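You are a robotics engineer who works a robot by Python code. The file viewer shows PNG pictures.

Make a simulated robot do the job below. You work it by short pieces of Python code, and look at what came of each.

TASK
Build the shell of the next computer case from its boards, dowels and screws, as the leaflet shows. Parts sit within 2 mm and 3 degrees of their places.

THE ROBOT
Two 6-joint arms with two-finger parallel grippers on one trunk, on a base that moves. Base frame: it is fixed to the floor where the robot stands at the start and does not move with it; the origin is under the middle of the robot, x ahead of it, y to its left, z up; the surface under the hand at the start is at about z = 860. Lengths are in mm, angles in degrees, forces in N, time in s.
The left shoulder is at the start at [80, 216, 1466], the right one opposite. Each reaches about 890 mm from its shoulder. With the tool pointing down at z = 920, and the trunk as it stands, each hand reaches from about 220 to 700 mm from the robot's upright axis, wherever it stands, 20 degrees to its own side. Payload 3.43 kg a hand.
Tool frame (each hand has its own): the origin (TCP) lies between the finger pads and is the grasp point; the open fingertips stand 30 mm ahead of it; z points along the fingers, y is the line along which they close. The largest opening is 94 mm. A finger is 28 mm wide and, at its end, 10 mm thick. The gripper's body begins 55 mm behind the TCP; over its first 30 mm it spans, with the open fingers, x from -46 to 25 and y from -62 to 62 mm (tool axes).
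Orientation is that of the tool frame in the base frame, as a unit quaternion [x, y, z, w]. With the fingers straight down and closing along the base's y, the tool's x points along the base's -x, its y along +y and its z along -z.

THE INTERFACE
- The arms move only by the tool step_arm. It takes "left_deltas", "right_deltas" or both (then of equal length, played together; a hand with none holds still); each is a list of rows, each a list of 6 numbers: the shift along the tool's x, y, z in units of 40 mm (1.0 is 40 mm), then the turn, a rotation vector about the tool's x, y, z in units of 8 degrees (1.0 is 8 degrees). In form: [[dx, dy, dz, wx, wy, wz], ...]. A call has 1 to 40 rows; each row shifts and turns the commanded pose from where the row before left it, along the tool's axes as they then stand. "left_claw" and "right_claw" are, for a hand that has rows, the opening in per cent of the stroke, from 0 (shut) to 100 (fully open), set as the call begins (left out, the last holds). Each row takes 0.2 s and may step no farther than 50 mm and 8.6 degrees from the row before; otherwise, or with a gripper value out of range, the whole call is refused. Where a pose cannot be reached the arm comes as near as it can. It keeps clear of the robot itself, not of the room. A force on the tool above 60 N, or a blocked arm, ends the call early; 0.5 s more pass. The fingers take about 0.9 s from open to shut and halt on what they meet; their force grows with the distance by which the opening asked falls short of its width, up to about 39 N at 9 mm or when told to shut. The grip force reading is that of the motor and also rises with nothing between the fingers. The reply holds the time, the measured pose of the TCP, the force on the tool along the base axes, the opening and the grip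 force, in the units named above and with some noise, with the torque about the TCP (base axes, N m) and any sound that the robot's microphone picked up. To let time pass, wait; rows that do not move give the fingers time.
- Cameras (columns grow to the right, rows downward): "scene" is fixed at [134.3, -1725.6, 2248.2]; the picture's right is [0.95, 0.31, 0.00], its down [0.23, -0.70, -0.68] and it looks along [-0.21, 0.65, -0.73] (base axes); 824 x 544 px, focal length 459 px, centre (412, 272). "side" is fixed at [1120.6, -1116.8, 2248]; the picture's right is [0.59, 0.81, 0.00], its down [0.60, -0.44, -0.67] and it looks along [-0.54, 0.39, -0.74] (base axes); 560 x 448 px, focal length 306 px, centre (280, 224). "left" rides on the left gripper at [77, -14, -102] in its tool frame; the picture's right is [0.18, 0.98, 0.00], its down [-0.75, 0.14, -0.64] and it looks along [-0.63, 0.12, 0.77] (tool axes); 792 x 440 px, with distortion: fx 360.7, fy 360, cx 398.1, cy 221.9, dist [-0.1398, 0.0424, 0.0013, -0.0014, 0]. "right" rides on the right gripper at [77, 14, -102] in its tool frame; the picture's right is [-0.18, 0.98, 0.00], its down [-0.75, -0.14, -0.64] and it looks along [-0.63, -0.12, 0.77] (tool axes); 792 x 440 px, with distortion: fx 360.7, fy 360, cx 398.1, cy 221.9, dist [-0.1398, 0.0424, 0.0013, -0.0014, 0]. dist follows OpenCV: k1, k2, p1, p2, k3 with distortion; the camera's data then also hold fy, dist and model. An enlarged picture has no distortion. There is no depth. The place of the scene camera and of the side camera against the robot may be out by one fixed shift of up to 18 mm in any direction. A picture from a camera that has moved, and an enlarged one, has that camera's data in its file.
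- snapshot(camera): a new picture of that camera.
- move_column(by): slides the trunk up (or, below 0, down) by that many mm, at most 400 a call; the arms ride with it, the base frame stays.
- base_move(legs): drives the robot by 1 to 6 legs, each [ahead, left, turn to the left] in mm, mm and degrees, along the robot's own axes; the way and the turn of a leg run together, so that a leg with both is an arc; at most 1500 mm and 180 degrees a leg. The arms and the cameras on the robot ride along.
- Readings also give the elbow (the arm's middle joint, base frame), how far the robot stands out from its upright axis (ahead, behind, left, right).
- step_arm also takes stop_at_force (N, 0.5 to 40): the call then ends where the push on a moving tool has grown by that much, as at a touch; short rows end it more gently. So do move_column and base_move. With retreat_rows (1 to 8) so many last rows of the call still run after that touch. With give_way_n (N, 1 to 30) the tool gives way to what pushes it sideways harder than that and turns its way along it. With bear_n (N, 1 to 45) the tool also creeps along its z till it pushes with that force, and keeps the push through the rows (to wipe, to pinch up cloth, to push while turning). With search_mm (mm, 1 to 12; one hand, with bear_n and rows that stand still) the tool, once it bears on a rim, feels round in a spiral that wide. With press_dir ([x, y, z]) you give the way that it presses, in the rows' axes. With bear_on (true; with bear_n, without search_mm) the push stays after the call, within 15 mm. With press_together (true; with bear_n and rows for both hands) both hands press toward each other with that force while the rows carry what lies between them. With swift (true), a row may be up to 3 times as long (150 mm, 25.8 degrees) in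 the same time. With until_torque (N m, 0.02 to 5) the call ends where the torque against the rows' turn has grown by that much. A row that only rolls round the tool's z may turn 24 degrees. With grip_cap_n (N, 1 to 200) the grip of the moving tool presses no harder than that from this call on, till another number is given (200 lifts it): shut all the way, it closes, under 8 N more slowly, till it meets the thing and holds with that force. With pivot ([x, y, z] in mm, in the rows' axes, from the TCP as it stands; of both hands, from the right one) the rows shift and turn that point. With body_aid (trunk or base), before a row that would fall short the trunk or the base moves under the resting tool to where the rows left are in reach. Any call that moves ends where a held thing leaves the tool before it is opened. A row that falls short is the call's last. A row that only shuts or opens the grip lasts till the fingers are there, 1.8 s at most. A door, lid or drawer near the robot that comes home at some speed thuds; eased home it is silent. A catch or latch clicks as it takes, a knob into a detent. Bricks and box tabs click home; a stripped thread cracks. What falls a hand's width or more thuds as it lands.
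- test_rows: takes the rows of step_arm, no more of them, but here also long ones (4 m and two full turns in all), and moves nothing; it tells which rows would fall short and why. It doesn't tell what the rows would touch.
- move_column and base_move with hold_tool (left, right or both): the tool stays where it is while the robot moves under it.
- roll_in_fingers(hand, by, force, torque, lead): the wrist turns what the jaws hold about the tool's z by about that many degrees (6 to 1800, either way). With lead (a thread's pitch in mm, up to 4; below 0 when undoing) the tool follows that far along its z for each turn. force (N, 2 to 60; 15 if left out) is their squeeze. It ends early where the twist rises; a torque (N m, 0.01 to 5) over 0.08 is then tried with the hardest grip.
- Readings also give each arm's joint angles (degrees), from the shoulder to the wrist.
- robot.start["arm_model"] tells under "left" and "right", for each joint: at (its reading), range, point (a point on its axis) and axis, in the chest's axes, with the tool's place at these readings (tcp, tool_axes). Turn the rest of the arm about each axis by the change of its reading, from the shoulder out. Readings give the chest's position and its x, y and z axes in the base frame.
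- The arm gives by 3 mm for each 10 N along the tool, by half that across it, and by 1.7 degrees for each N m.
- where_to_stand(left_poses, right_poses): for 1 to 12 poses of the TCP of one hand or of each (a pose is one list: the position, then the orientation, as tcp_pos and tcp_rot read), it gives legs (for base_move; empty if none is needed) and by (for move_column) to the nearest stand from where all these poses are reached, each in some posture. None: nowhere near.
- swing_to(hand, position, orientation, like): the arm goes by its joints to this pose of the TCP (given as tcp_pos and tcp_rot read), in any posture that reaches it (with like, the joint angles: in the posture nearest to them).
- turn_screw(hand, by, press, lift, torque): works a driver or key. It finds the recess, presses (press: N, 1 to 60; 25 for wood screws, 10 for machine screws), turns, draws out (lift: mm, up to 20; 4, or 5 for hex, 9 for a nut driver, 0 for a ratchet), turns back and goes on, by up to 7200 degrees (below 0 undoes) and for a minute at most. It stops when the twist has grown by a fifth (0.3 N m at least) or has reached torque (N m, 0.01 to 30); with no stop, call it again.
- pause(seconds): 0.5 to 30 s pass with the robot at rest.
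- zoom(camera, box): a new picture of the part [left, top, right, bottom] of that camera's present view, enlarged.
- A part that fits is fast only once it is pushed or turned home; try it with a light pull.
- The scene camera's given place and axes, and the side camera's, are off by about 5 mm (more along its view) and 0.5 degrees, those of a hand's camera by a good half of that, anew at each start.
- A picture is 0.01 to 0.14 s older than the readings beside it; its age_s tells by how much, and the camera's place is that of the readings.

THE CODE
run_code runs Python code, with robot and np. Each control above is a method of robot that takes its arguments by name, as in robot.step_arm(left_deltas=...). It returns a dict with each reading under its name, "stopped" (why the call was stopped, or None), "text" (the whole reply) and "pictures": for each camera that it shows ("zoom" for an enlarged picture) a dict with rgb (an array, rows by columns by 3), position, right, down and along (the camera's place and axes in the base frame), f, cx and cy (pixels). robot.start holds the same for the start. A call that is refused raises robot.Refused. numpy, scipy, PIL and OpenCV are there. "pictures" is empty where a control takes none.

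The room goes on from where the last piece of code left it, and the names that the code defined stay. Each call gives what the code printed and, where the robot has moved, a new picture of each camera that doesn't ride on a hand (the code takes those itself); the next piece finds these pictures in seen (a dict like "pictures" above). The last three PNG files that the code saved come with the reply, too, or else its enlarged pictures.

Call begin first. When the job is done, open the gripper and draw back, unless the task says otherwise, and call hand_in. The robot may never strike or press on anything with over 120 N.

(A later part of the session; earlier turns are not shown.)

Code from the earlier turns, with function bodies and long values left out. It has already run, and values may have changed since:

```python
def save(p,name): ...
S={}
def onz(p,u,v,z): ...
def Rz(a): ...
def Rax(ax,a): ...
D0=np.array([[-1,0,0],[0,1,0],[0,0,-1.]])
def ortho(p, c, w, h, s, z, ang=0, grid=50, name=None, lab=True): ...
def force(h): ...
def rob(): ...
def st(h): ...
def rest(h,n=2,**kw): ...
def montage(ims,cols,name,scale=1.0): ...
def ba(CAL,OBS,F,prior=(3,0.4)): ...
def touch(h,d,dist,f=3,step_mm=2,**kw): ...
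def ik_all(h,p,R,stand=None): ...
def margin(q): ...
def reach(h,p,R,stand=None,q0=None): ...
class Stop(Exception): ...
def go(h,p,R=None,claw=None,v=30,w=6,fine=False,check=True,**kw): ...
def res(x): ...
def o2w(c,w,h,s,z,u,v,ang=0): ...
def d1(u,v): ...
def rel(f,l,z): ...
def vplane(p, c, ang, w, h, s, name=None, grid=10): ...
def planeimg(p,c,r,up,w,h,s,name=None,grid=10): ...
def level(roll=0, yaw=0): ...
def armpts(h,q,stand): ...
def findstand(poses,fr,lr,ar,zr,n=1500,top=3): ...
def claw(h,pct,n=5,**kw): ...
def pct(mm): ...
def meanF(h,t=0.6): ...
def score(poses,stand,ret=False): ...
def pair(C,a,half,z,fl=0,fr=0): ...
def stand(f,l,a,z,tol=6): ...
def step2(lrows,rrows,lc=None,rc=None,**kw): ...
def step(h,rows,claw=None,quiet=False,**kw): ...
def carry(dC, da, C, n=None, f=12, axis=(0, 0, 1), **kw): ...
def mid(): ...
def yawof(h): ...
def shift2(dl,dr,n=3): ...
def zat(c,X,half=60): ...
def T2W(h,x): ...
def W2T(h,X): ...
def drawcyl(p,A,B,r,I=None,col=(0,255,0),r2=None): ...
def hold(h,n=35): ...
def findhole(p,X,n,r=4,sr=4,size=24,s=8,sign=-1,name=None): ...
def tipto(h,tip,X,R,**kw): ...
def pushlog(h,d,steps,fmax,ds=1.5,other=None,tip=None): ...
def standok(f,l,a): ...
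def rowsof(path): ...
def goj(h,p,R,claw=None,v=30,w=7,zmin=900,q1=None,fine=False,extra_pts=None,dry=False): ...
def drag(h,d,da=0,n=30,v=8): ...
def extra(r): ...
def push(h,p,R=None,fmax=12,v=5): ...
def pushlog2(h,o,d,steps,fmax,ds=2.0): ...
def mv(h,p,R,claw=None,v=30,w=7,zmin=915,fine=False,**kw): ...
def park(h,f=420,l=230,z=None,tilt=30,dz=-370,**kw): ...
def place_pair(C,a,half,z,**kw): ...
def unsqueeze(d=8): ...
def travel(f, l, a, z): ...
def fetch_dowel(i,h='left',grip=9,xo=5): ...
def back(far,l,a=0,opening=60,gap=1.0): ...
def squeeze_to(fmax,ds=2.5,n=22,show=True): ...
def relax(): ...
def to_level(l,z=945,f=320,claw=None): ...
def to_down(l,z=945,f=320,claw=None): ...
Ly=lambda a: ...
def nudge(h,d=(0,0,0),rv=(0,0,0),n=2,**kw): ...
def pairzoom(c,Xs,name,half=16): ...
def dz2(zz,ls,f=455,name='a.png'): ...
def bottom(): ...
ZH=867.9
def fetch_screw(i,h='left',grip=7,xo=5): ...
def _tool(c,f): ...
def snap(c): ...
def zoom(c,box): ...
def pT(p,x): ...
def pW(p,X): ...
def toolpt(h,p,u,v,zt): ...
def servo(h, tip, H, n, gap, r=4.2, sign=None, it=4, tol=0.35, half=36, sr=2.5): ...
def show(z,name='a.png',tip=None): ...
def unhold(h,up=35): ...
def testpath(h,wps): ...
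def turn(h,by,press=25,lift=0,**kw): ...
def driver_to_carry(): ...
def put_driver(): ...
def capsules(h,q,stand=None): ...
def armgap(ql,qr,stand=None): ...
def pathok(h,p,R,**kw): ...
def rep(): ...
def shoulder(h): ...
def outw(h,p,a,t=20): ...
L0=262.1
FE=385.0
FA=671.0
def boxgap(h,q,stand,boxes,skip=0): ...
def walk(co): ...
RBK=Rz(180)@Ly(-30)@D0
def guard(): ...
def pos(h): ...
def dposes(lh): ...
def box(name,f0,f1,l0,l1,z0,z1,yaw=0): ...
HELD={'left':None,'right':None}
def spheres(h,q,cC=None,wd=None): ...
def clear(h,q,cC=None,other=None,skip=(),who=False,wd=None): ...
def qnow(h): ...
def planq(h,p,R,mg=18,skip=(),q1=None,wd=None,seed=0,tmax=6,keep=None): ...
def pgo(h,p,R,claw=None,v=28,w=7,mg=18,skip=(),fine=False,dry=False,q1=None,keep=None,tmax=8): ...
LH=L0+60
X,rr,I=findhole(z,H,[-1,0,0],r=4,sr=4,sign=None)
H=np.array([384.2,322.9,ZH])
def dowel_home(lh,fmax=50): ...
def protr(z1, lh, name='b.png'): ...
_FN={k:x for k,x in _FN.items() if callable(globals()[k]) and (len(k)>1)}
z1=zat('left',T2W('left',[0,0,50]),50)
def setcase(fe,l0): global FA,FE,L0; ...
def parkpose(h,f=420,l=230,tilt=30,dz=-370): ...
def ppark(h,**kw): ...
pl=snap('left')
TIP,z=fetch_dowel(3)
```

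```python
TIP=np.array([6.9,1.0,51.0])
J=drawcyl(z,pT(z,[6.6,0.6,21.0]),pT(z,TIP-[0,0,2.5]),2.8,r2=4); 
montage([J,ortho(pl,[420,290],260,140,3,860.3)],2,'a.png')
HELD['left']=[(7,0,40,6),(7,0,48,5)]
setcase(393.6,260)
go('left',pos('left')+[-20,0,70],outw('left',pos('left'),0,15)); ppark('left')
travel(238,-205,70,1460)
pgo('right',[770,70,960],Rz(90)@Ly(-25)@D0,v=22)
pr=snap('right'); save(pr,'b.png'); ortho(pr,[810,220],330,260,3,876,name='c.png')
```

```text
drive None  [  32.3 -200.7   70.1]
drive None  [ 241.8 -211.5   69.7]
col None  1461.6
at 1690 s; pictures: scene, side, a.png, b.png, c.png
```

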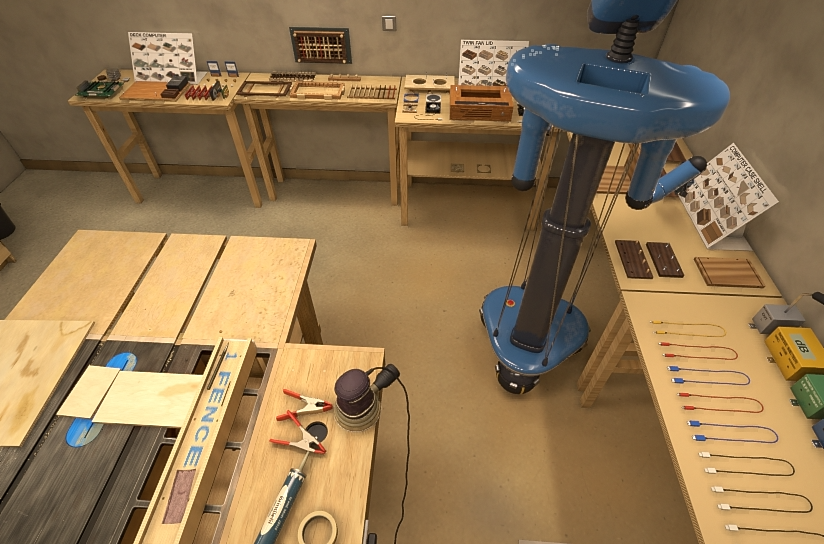

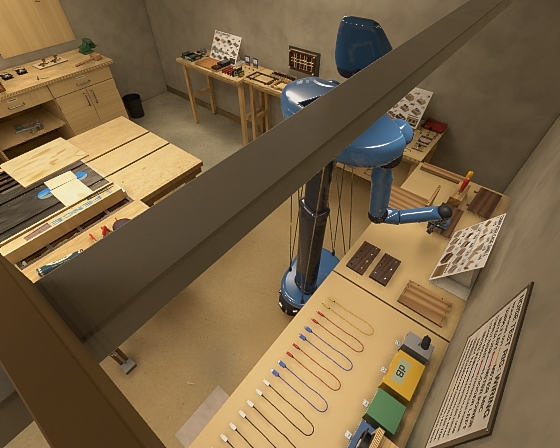

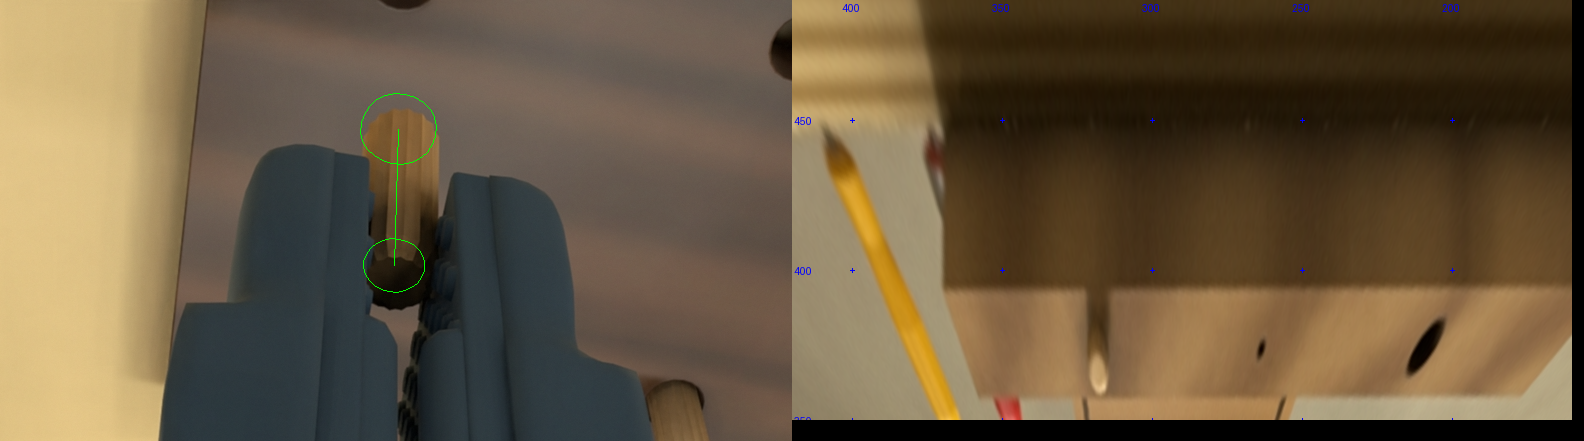

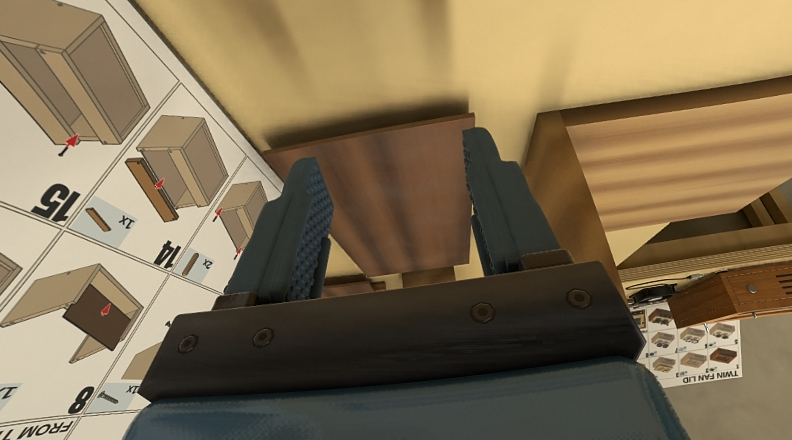

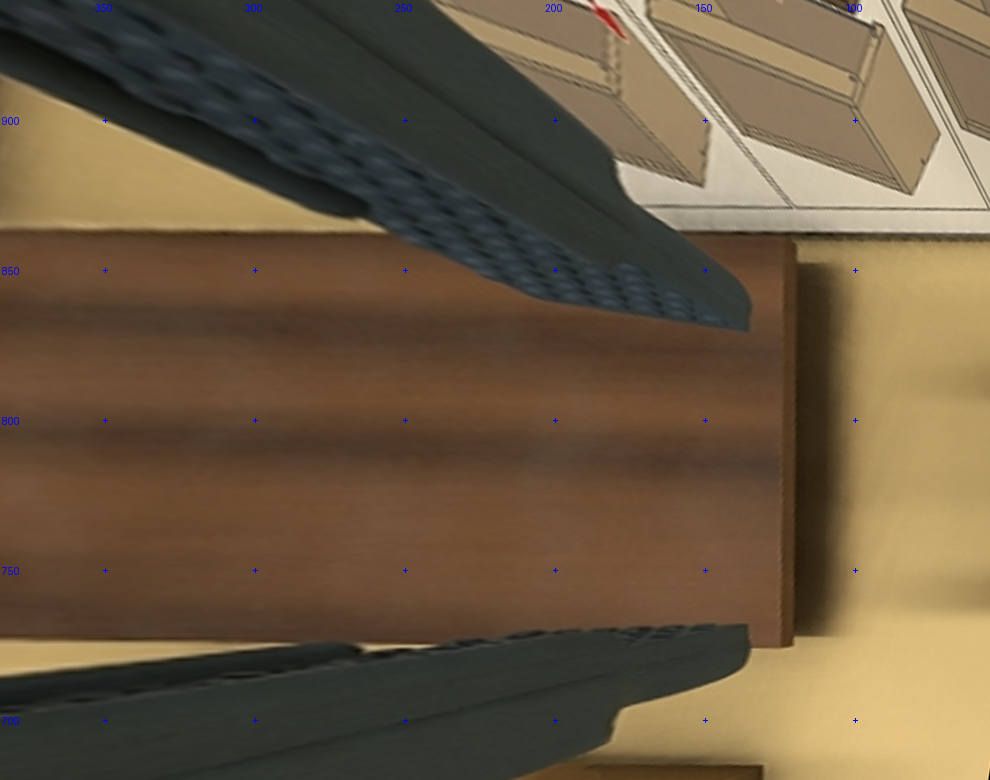

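```python
TIP=np.array([5.3,1.2,51.0])
drawcyl(z,pT(z,[5.1,0.8,21.0]),pT(z,TIP-[0,0,2.5]),2.8,r2=4).save('c.png')
pgo('right',[FA+48,260,945],RBK,v=22)
go('right',[FA+33,260,915],RBK,v=10,fine=1.0); go('right',[FA+32,260,897.5],RBK,v=5,stop_at_force=4); print(st('right'))
go('right',[FA+27.1-12,260,897.5],RBK,v=2.5); print(st('right')); fa=pos('right')[0]-27.1
setcase(fa-286,260); LH=200
go('right',[FA+33,260,899],RBK,v=4); go('right',[FA+33,LH,899],RBK,v=10,fine=1.0); go('right',[FA+27.6,LH,897.5],RBK,v=2); print(st('right'),FE)
pgo('left',[FE-95,LH,885],level(0))
tipto('left',TIP,[FE-14,LH,ZH],level(0),v=12); rest('left',2)
H=np.array([FE,LH,ZH]); z=zat('left',H,50); X,rr,I=findhole(z,H,[-1,0,0],r=4,sr=4,sign=None); print(X,rr); z['I']=I; show(z,'a.png',TIP)
```

```text
right via1 19 rows, tcp box [728.  70. 945.] [ 772.  273. 1044.]
Traceback (most recent call last):
  File "code161", line 4, in <module>
    go('right',[FA+33,260,915],RBK,v=10,fine=1.0); go('right',[FA+32,260,897.5],RBK,v=5,stop_at_force=4); print(st('right'))
    ~~^^^^^^^^^^^^^^^^^^^^^^^^^^^^^^^^^^^^^^^^^^^
  File "code24", line 24, in go
    if not ok: raise Stop(f'{h} to {p}: {m}')
               ^^^^^^^^^^^^^^^^^^^^^^^^^^^^^^
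Stop: right to [712.6 260.  915. ]: stretched at 0.67
at 1694 s; pictures: scene, side, c.png
```

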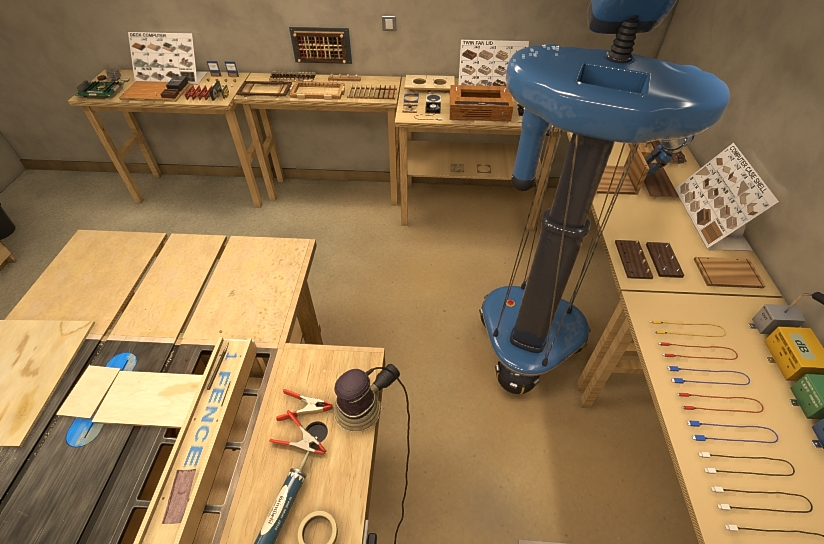

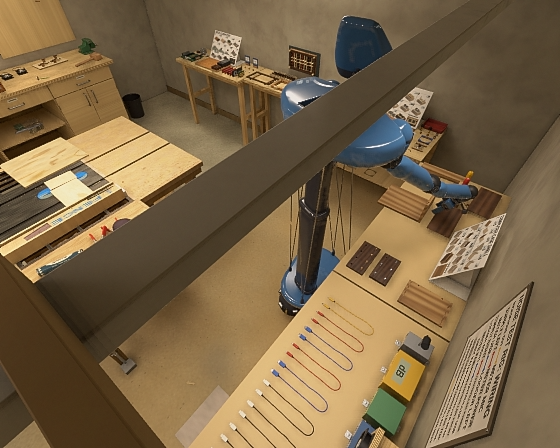

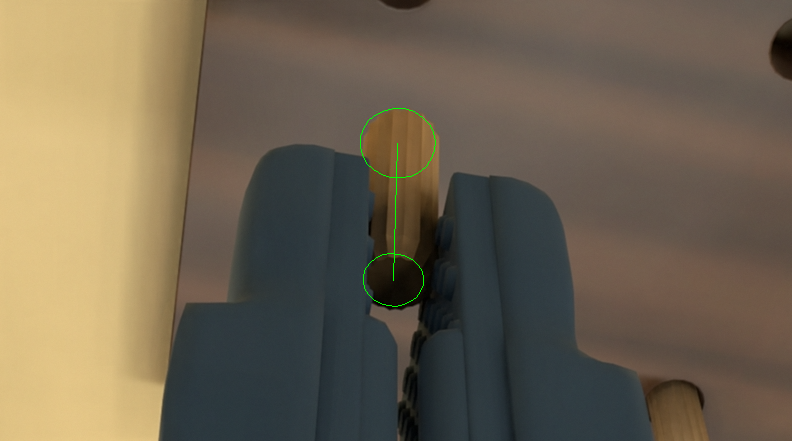

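```python
TIP=np.array([5.3,1.5,51.0])
print([[q.round() for q in ik_all('right',np.array([FA+32,l_,897.5]),RBK)][:1] for l_ in(225,232,240)])
go('right',[FA+48,232,945],RBK,v=12)
go('right',[FA+33,232,915],RBK,v=10,fine=1.0); go('right',[FA+32,232,897.5],RBK,v=5,stop_at_force=4); print(st('right'))
go('right',[FA+27.1-12,232,897.5],RBK,v=2.5); print(st('right')); fa=pos('right')[0]-27.1
setcase(fa-286,260); LH=200
go('right',[FA+33,232,899],RBK,v=4); go('right',[FA+33,LH,899],RBK,v=10,fine=1.0); go('right',[FA+27.6,LH,897.5],RBK,v=2); print(st('right'),FE)
pgo('left',[FE-95,LH,885],level(0))
tipto('left',TIP,[FE-14,LH,ZH],level(0),v=12); rest('left',2)
H=np.array([FE,LH,ZH]); z=zat('left',H,50); X,rr,I=findhole(z,H,[-1,0,0],r=4,sr=4,sign=None); print(X,rr); z['I']=I; show(z,'a.png',TIP)
```

```text
[[array([  18.,   40.,   32.,   23.,  -92., -132.])], [array([  18.,   42.,   27.,   23.,  -89., -132.])], [array([  17.,   47.,   17.,   24.,  -84., -134.])]]
right p=[713.2 231.5 896.6] z=[-0.502  0.003 -0.865] y=[ 0.    -1.    -0.004] F=[-0.5 -0.1  1.2] T=[-0.02 -0.03 -0.02] w=60.1 g=0.1 J=[  18.   43.   27.   24.  -89. -133.]
right p=[694.5 234.5 898.3] z=[-0.491  0.007 -0.871] y=[-0.012 -1.    -0.001] F=[ 2.8 -0.1  0.6] T=[-0.04 -0.09  0.07] w=60.1 g=0.1 J=[  16.   37.   38.   24.  -93. -128.]
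right p=[696.6 201.3 897.6] z=[-0.504  0.005 -0.864] y=[-0.006 -1.    -0.003] F=[ 0.3  0.1 -0.3] T=[-0.03 -0.    0.02] w=60.1 g=0.0 J=[  18.   31.   48.   24.  -98. -129.] 381.40592521971007
  left joint 21 rows, tcp box [171. 195. 885.] [ 292.  263. 1094.]
[381.406 202.468 867.725] 4.007045926353784
at 1712 s; pictures: scene, side, a.png
```

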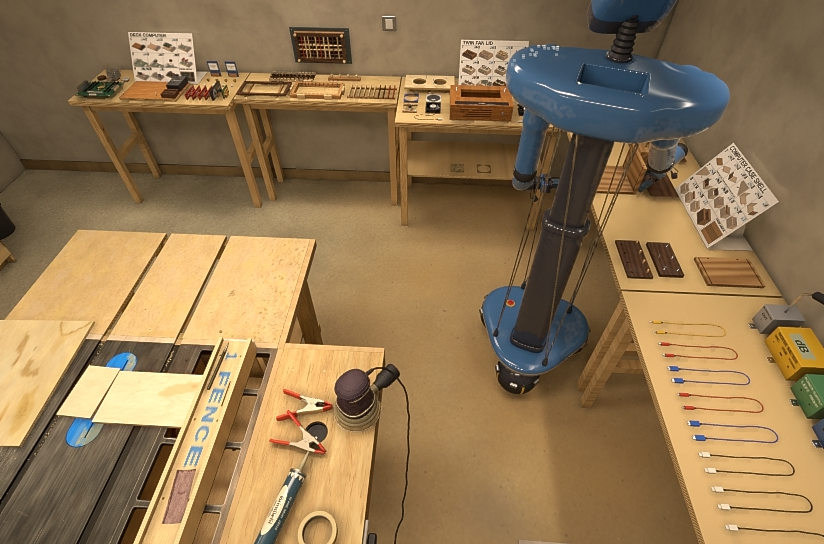

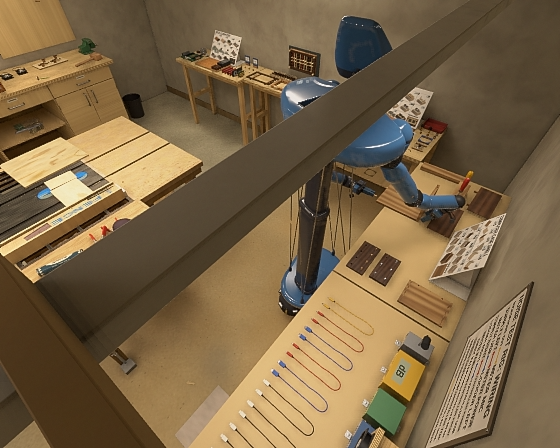

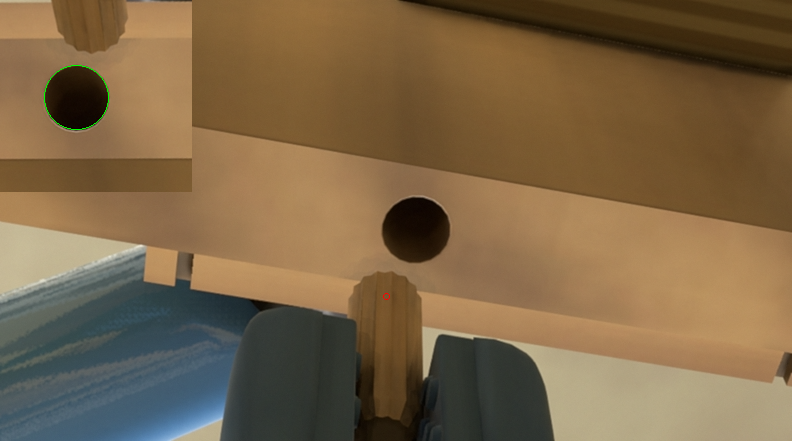

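```python
H=np.array([381.6,202.5,ZH]); z,ok=servo('left',TIP,H,[-1,0,0],8,r=4,it=4); show(z,'a.png',TIP); print(T2W('left',TIP).round(1))
if ok:
    touch('left',[1,0,0],12,f=3,step_mm=1); print(T2W('left',TIP).round(1),st('left'))
    r=step('left',[[0]*6]*5,bear_n=17,search_mm=3); print(T2W('left',TIP).round(1),st('left')); print(st('right'))
    z=zat('left',H,50); show(z,'b.png')
```

```text
servo [ 8.99  3.34 -0.98] 4.02
   servo [-0.15  0.21 -0.53] 3.97
   servo [1.53 0.01 0.31] 3.99
   servo [-1.3  -1.35 -0.76] 3.99
[373.2 203.4 867.8]
  >> stopped in row 12 (left hand): touch
[384.5 202.4 867.3] left p=[333.5 200.8 873. ] z=[ 1.     0.002 -0.008] y=[-0.002  1.    -0.003] F=[-0.1 -0.2 -0.1] T=[-0.01  0.04  0.  ] w=6.2 g=39.0 J=[   7.    0.   51.   98.  -80. -129.]
  >> the left tool went since the first touch: [10.3, 2.7, 0.1] | stopped in row 5 (left hand): it sank and bears again, or is held from two sides; the commanded pose is now the measured one
[399.5 202.6 867.8] left p=[348.5 201.2 873.7] z=[ 1.    -0.002 -0.013] y=[0.002 1.    0.002] F=[-0.4  0.2  1. ] T=[-0.05  0.01  0.02] w=6.2 g=39.2 J=[   4.    1.   51.   99.  -77. -129.]
right p=[699.9 201.9 898.2] z=[-0.494  0.001 -0.87 ] y=[-0.003 -1.     0.   ] F=[ 0.1 -0.  -0.6] T=[ 0.   -0.02  0.  ] w=60.1 g=0.1 J=[  19.   31.   49.   23.  -98. -129.]
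at 1723 s; pictures: scene, side, a.png, b.png
```

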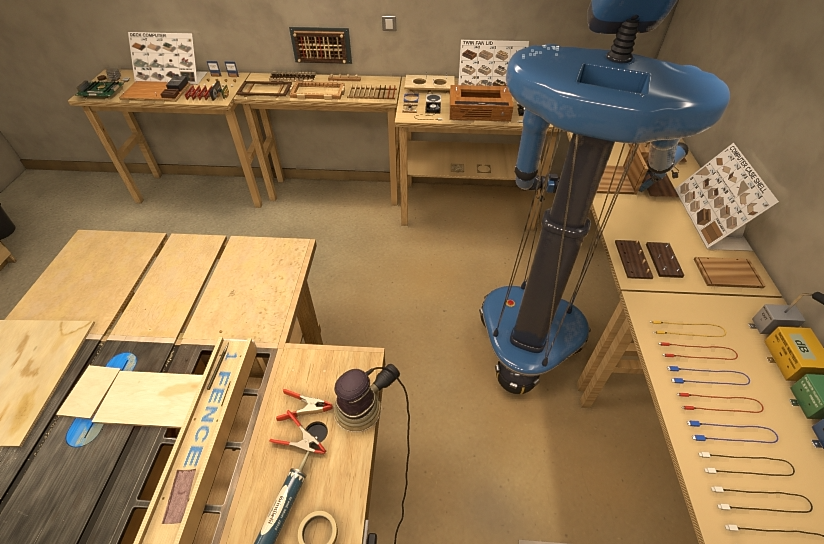

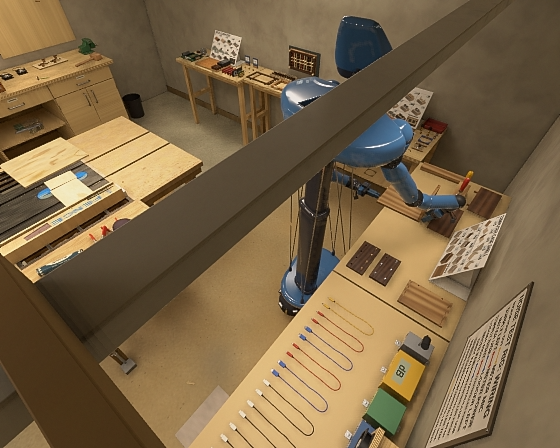

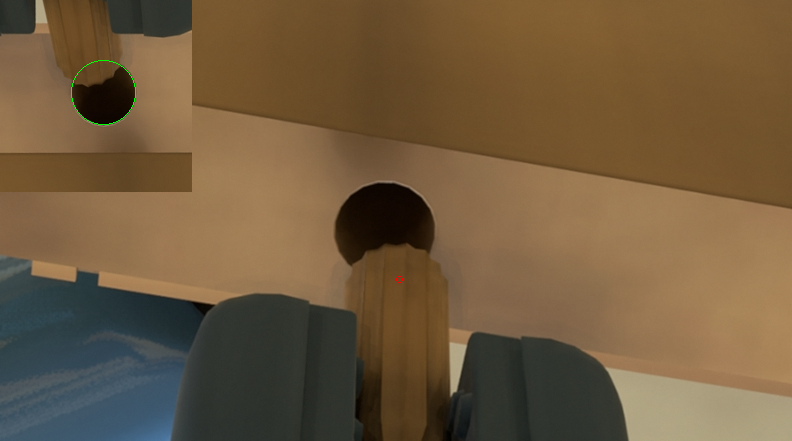

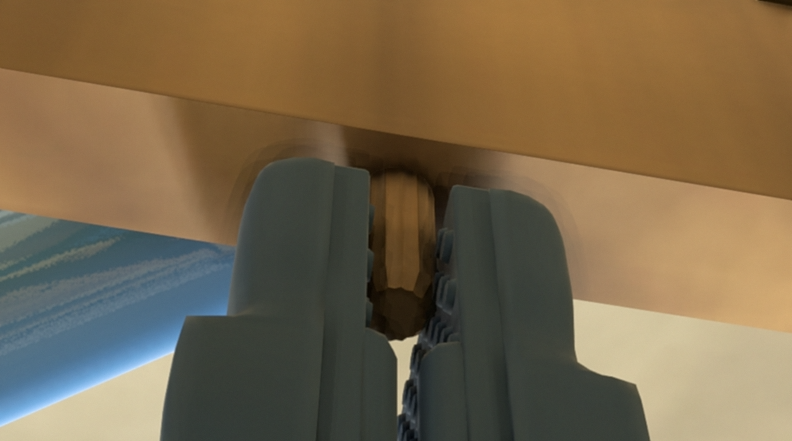

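```python
z1=dowel_home(202.3,fmax=51.5); print(st('right'))
```

```text
>> stopped in row 8 (left hand): touch
left p=[337.5 199.8 868.3] z=[ 1.    -0.002  0.001] y=[0.002 1.    0.006] F=[-0.3  0.2  0.5] T=[ 0.02 -0.04 -0.03] w=0.1 g=29.0 J=[   6.    2.   49.   99.  -79. -131.]
  >>  stops so far: 2, the hardest at 97 N | stopped in row 3 (left hand): the force on the tool passed its limit at 97 N (the readings are from after the stop); the commanded pose is now the measured one
force,gap [(6, 321.4), (12, 321.4), (14, 319.8), (17, 319.6), (22, 318.4), (24, 318.3), (26, 317.1), (30, 314.7), (33, 315.7), (35, 313.5), (40, 311.7), (42, 312.2), (45, 309.5), (2, 308.0)]
left p=[355.2 199.2 868.1] z=[ 1.     0.004 -0.005] y=[-0.004  1.    -0.002] F=[-1.9 -0.6  0.2] T=[ 0.01 -0.03  0.02] w=1.0 g=0.0 J=[   2.    2.   48.  102.  -76. -131.]
right p=[702.9 204.  904.8] z=[-0.441  0.007 -0.897] y=[ 0.003 -1.    -0.01 ] F=[ 2.7 -0.8  0.2] T=[-0.01  0.1  -0.04] w=60.1 g=0.1 J=[  18.   29.   54.   21.  -99. -128.]
right p=[703.6 203.  903.3] z=[-0.447  0.009 -0.895] y=[ 0.001 -1.    -0.01 ] F=[ 0.2 -0.5  0.5] T=[ 0.03 -0.02 -0.01] w=60.1 g=0.1 J=[  18.   30.   53.   21.  -99. -128.]
at 1749 s; hardest force stop 97 N; pictures: scene, side, a.png
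```

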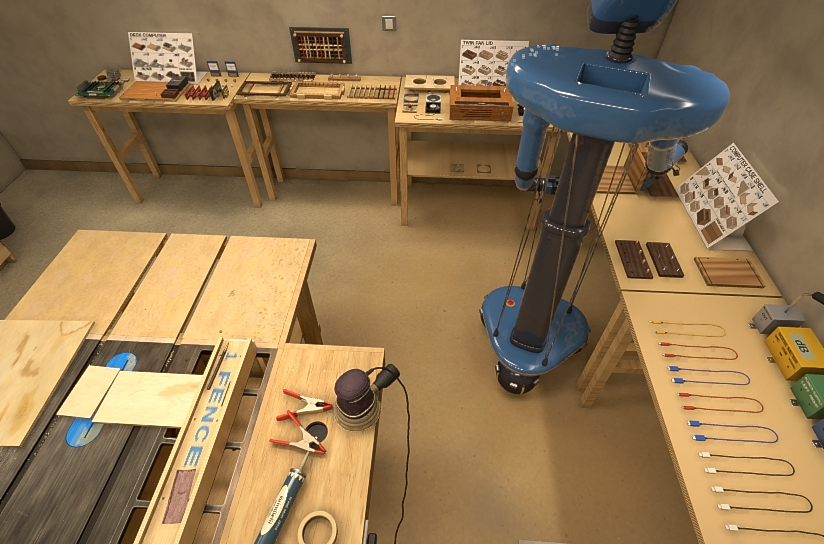

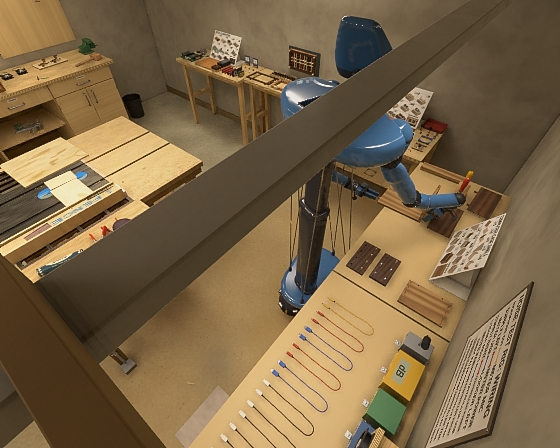

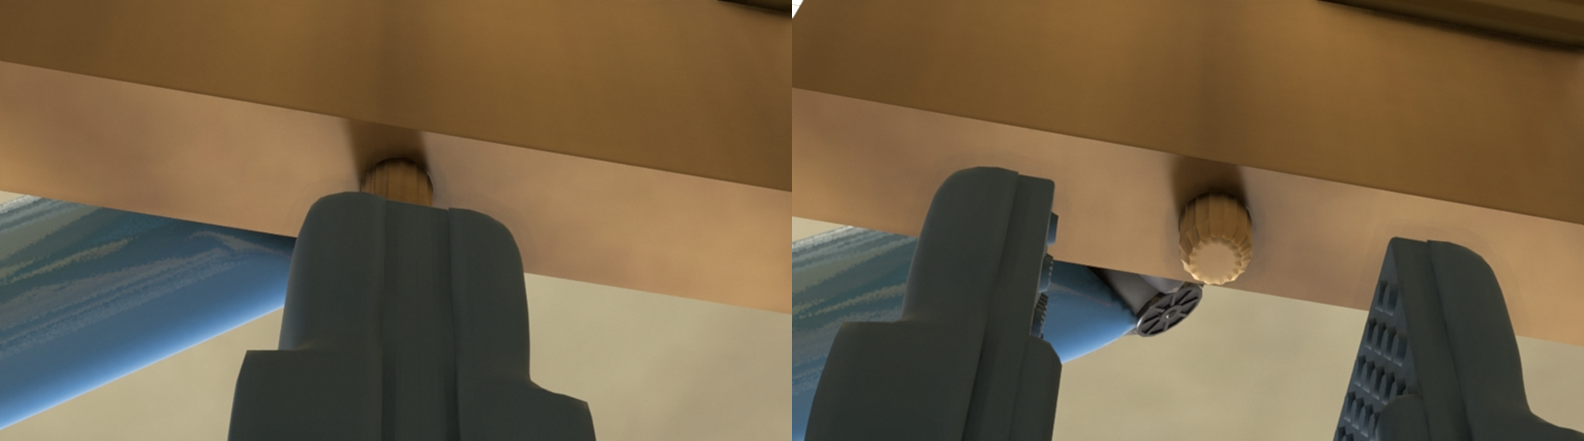

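```python
save(z1,'a.png')
for nm,(uu,vv,zz) in dict(low=(423,160.5,860.3),up=(350,270.5,875.5),end=(423,262,867.9)).items(): print(nm,onz(z1,uu,vv,zz).round(1))
go('left',pos('left')+[-35,0,5],level(0),v=12)
fa=pos('right')[0]-26
go('right',pos('right')+[5,0,5],v=4); go('right',[fa+52,pos('right')[1],945],RBK,v=12)
pl=snap('left'); pr=snap('right'); montage([ortho(pl,[420,260],260,140,3,860.3),pr],2,'b.png')
go('left',[300,262,890],level(0),v=15); rest('left',1); zz=zat('left',[385,262,868],110); save(zz,'c.png')
```

```text
low [391.7 199.2 860.3]
up [392.8 193.5 875.5]
end [383.5 200.6 867.9]
at 1753 s; pictures: scene, side, a.png, b.png, c.png
```

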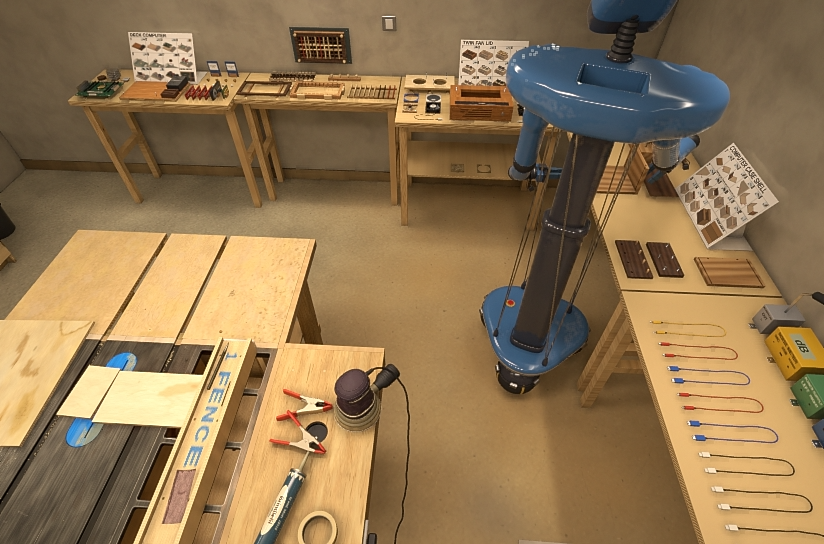

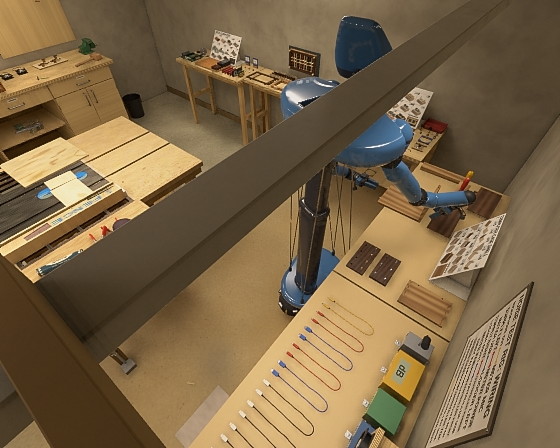

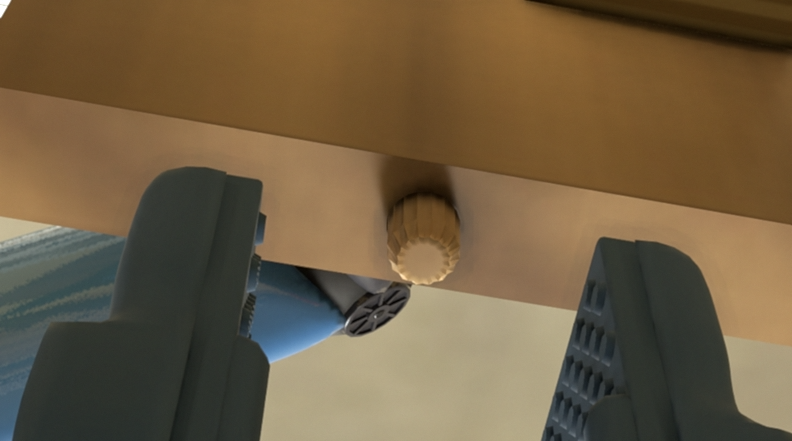

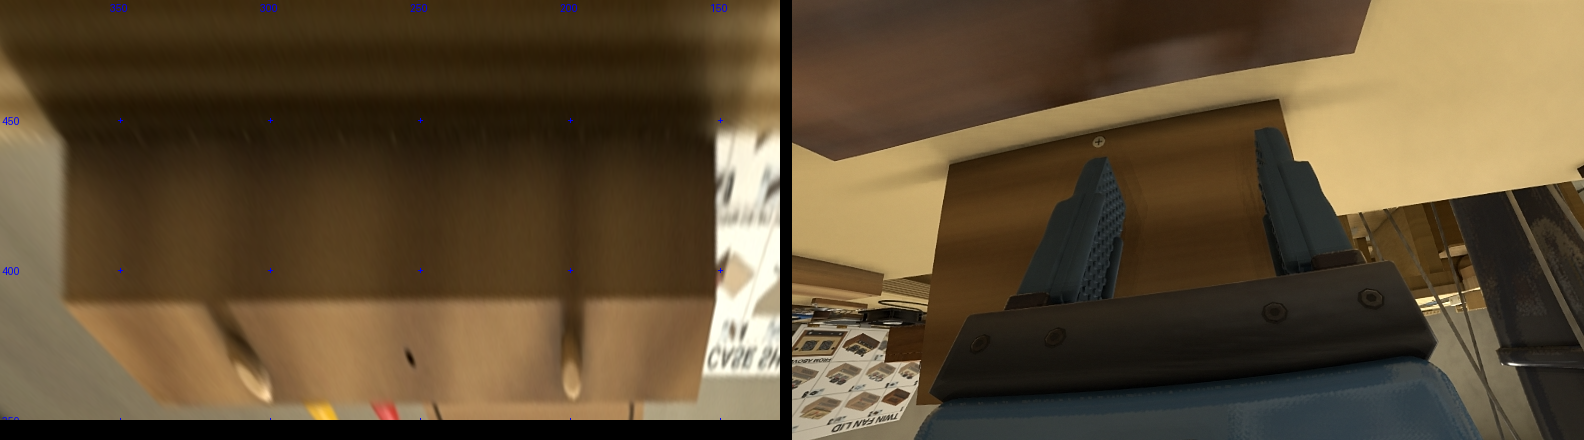

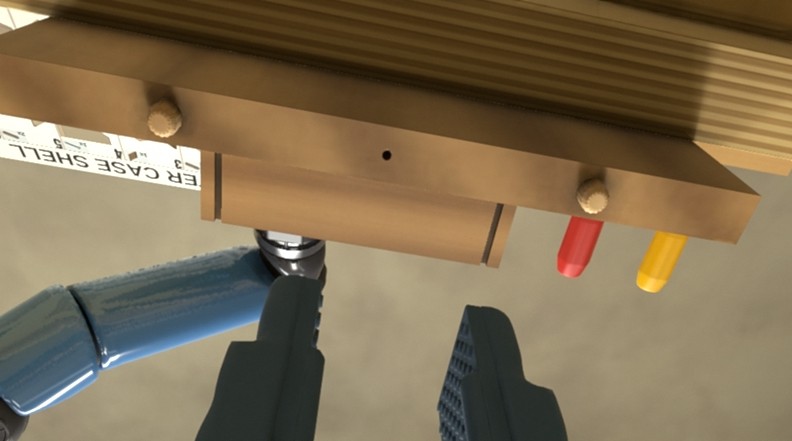

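```python
setcase(391.3,260)
ppark('right',v=22); ppark('left',claw=pct(60))
travel(100,420,-15,1503)
C=np.array([546,260,894.])
for h,p_,R in pair(C,0,140,950,0,180): pgo(h,p_,R,claw=pct(60))
pl,pr=snap('left'),snap('right')
montage([ortho(pl,[560,330],300,420,2.0,875.5),ortho(pr,[560,190],300,420,2.0,875.5)],2,'a.png')
```

```text
right via3 50 rows, tcp box [603. 103. 945.] [ 736.  373. 1302.]
  left joint 21 rows, tcp box [171. 241. 891.] [ 307.  266. 1092.]
col None  1500.2
drive None  [  76.8 -209.2   69.7]
drive None  [ 74.6 411.2 -14.1]
col None  1503.9
drive None  [ 99.7 420.8 -14.8]
at 1788 s; pictures: scene, side, a.png
```

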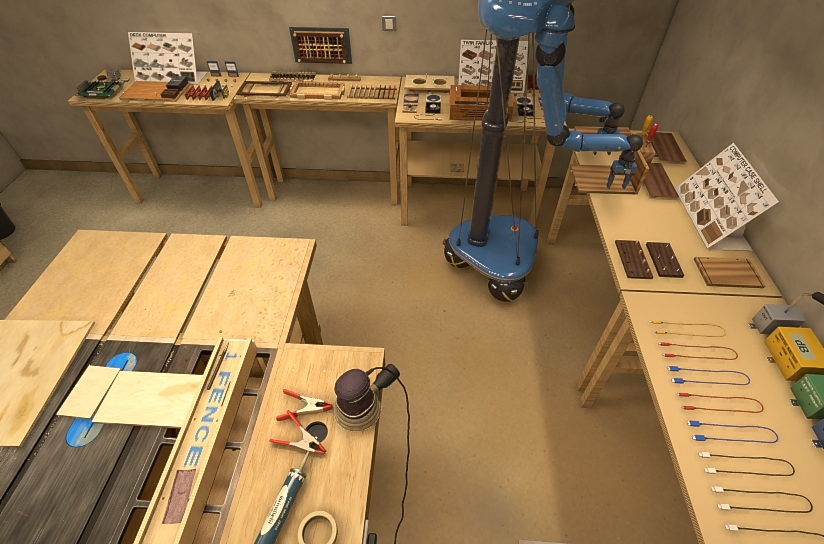

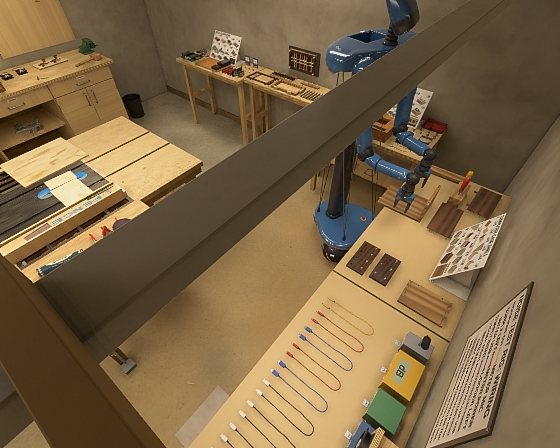

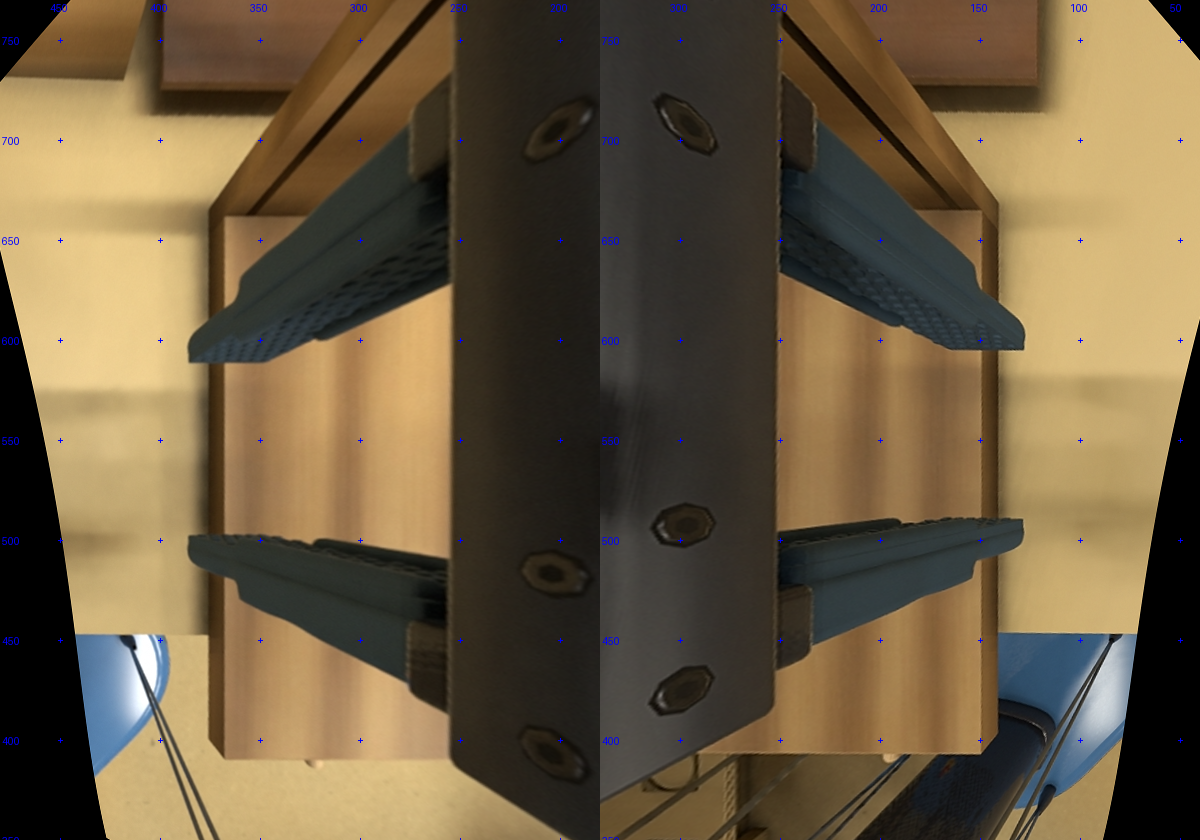

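```python
def squeeze_case(C,a,half=124,f=10,z=894):
    for h,p_,R in pair(C,a,half+7,z+26,0,180): go(h,p_,R,v=12,fine=1.2)
    for h,p_,R in pair(C,a,half+7,z,0,180):
        r=go(h,p_,R,v=6,stop_at_force=4)
        if r['stopped']: raise Stop('touched on the way down '+st(h))
    Q=pair(C,a,half+1,z,0,180)
    shift2(Q[0][1]-pos('left'),Q[1][1]-pos('right'),n=3)
    r=carry([0,0,0],0,mid(),n=5,f=f); rep()
    if r['stopped'] or not 0.6*f<np.linalg.norm(force('left')[:2])<1.5*f: raise Stop('squeeze odd')
def carry_to(x,y,da,f=10,dz=0):
    m=mid(); r=carry([x-m[0],y-m[1],dz],da,m,f=f); rep()
    if r['stopped']: raise Stop(r['stopped'])
squeeze_case([547,258.8],0)
carry_to(532,265,-15); carry_to(532,290,-50); carry_to(552,305,(-180-yawof('left')+180)%360-180)
unsqueeze(8)
shift2(np.array([3,0,50.]),np.array([-6,0,50.]),n=4); print(st('left'));print(st('right'))
pl,pr=snap('left'),snap('right')
montage([ortho(pr,[520,330],420,300,2,875.5),ortho(pl,[620,330],420,300,2,875.5)],2,'a.png')
```

```text
[546.4 259.7 893. ] -90.0 90.1 [ 0.8 11.5  0.3] [ -2.8 -10.2   0.5]
[530.7 265.8 892.5] -104.7 75.3 [ 3.3 10.8  1.5] [ -2.1 -10.4   1.3]
[531.2 291.8 892.2] -154.4 25.6 [ 8.5  4.8 -0.9] [-8.6 -4.5 -1. ]
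[552.5 306.2 892.6] 179.9 0.1 [10.8 -0.5 -4.6] [-9.8  0.1  2. ]
[-0.1  0.4  0.2] [ 0.  -0.6  0.2]
left p=[679.2 304.7 942.4] z=[ 0.011 -0.01  -1.   ] y=[-0.014 -1.     0.009] F=[-0.4  0.4  0.5] T=[0.03 0.01 0.03] w=60.0 g=0.2 J=[ -19.   32.   52.    0.  -84. -147.]
right p=[419.1 308.9 944.7] z=[-0.001  0.018 -1.   ] y=[0.008 1.    0.018] F=[0.8 0.4 0.5] T=[-0.01 -0.02  0.02] w=60.3 g=0.1 J=[-36.  -6. 105.   1. -98.  22.]
at 1810 s; pictures: scene, side, a.png
```

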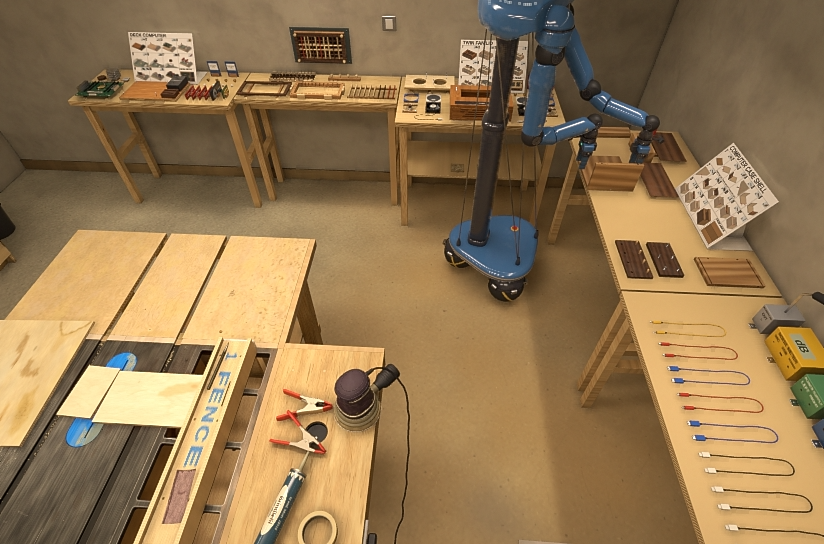

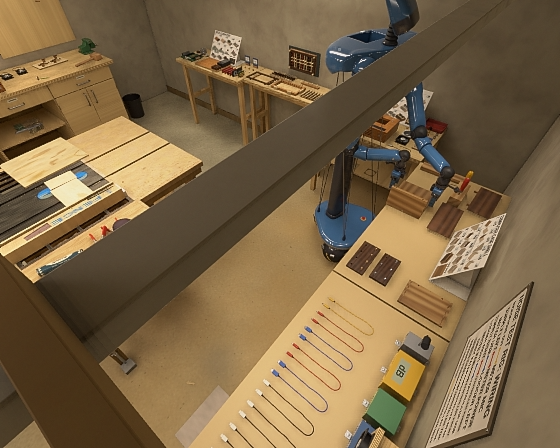

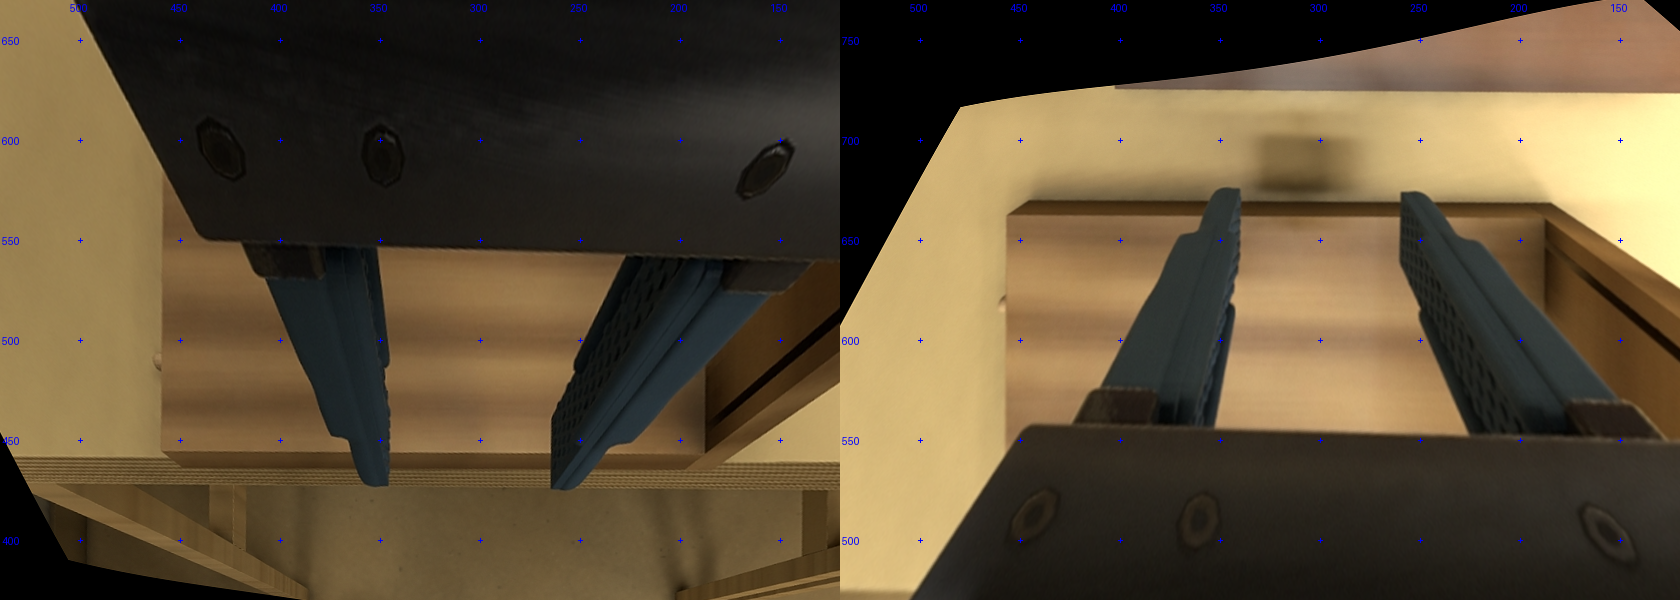

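```python
def setcaseL(cf,la,both=False):
    # case along l ; la = outer face of side A (at -l)
    box('base',cf-110,cf+110,la,la+(301 if both else 294),860,875.5); box('sideA',cf-110,cf+110,la,la+15,860,1010.5)
    if both: box('sideB',cf-110,cf+110,la+285,la+301,860,1010.5)
setcaseL(553,172.5)
ppark('left'); ppark('right')
poses=pair([845,-357],0,96,894,0,180)+pair([838,-357],0,89,955,0,180)+pair([650,-50],0,89,950,0,180)
s1=findstand(poses,(150,230),(-400,-100),(-20,20),(1330,1503),n=300,top=1)
poses+=pair([473,-30],-90,89,894,0,180)+pair([560,-40],-45,89,900,0,180)
s2=findstand(poses,(150,230),(-400,-100),(-40,20),(1330,1503),n=400,top=1)
```

```text
right via2 25 rows, tcp box [417.  91. 945.] [ 447.  309. 1134.]
11.6 [ 230. -370.   -0. 1475.] [[-11, 36, 42, 0, -78, -79], [-14, 39, 36, 0, -75, -76], [-12, 31, 61, 0, -92, -78], [-15, 34, 57, 0, -91, -75], [30, 6, 97, 0, -103, -120], [-53, 37, 50, 0, -87, -37]]
-15.8 [ 199. -400.    2. 1437.] [[-10, 44, 34, 0, -78, -82], [-14, 44, 33, 0, -78, -74], [-11, 39, 55, 0, -93, -81], [-15, 39, 54, 0, -93, -73], [28, 14, 93, 0, -107, -120], [-50, 45, 42, 0, -87, -37], [25, -4, 105, 0, -101, 153], [102, -71, 22, 0, 48, -99], [28, 8, 92, 0, -100, -165], [-65, 35, 52, 0, -86, 23]]
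at 1822 s; pictures: scene, side
```

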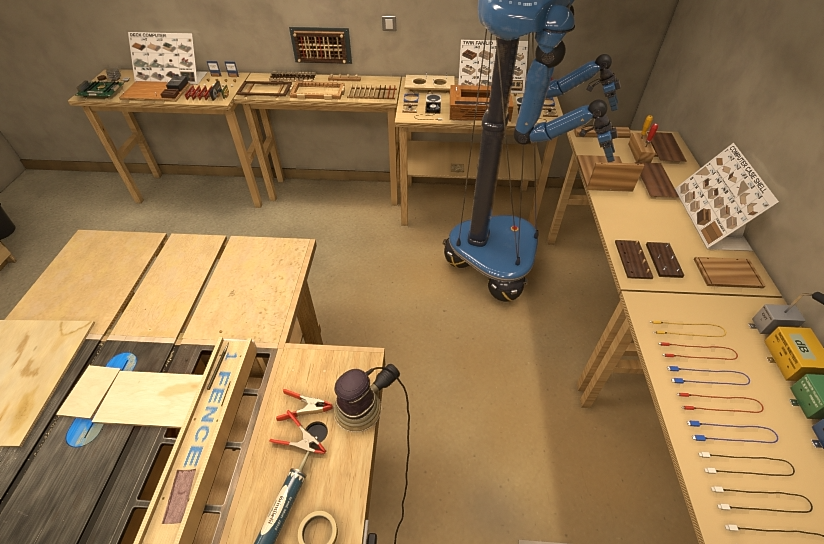

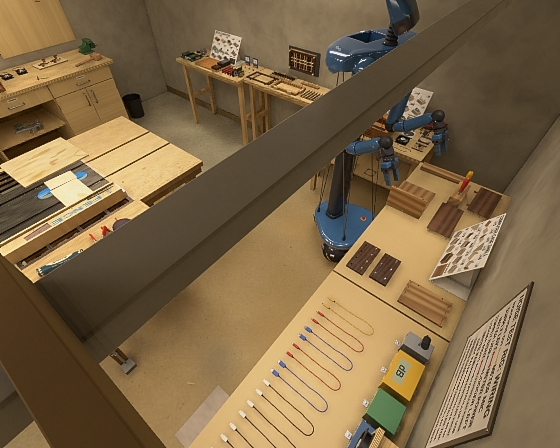

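```python
travel(220,-365,0,1462)
pgo('left',[770,-262,985],Rz(-30)@Ly(-12)@D0,claw=pct(60)); pgo('right',[770,-450,985],Rz(30)@Ly(-12)@D0,claw=pct(60))
pl,pr=snap('left'),snap('right'); montage([pl,pr],2,'b.png')
montage([ortho(pl,[850,-290],330,400,2,875.5),ortho(pr,[850,-420],330,400,2,875.5)],2,'a.png')
```

```text
drive None  [ 82.2 416.6 -14.9]
drive None  [  67.6 -362.7   -0.9]
drive stopped in leg 1: the robot was blocked (the scanner: something stands in the base's way); the commanded pose is now the measured one stops so far: 3, the hardest at 97 N | stopped in leg 1: the robot was blocked (the scanner: something stands in the base's way); the commanded pose is now the measured one [ 195.3 -365.4    0. ]
drive stopped in leg 1: the robot was blocked (the scanner: something stands in the base's way); the commanded pose is now the measured one stops so far: 4, the hardest at 97 N | stopped in leg 1: the robot was blocked (the scanner: something stands in the base's way); the commanded pose is now the measured one [ 193.4 -364.4    0.1]
col None  1460.8
at 1843 s; pictures: scene, side, b.png, a.png
```

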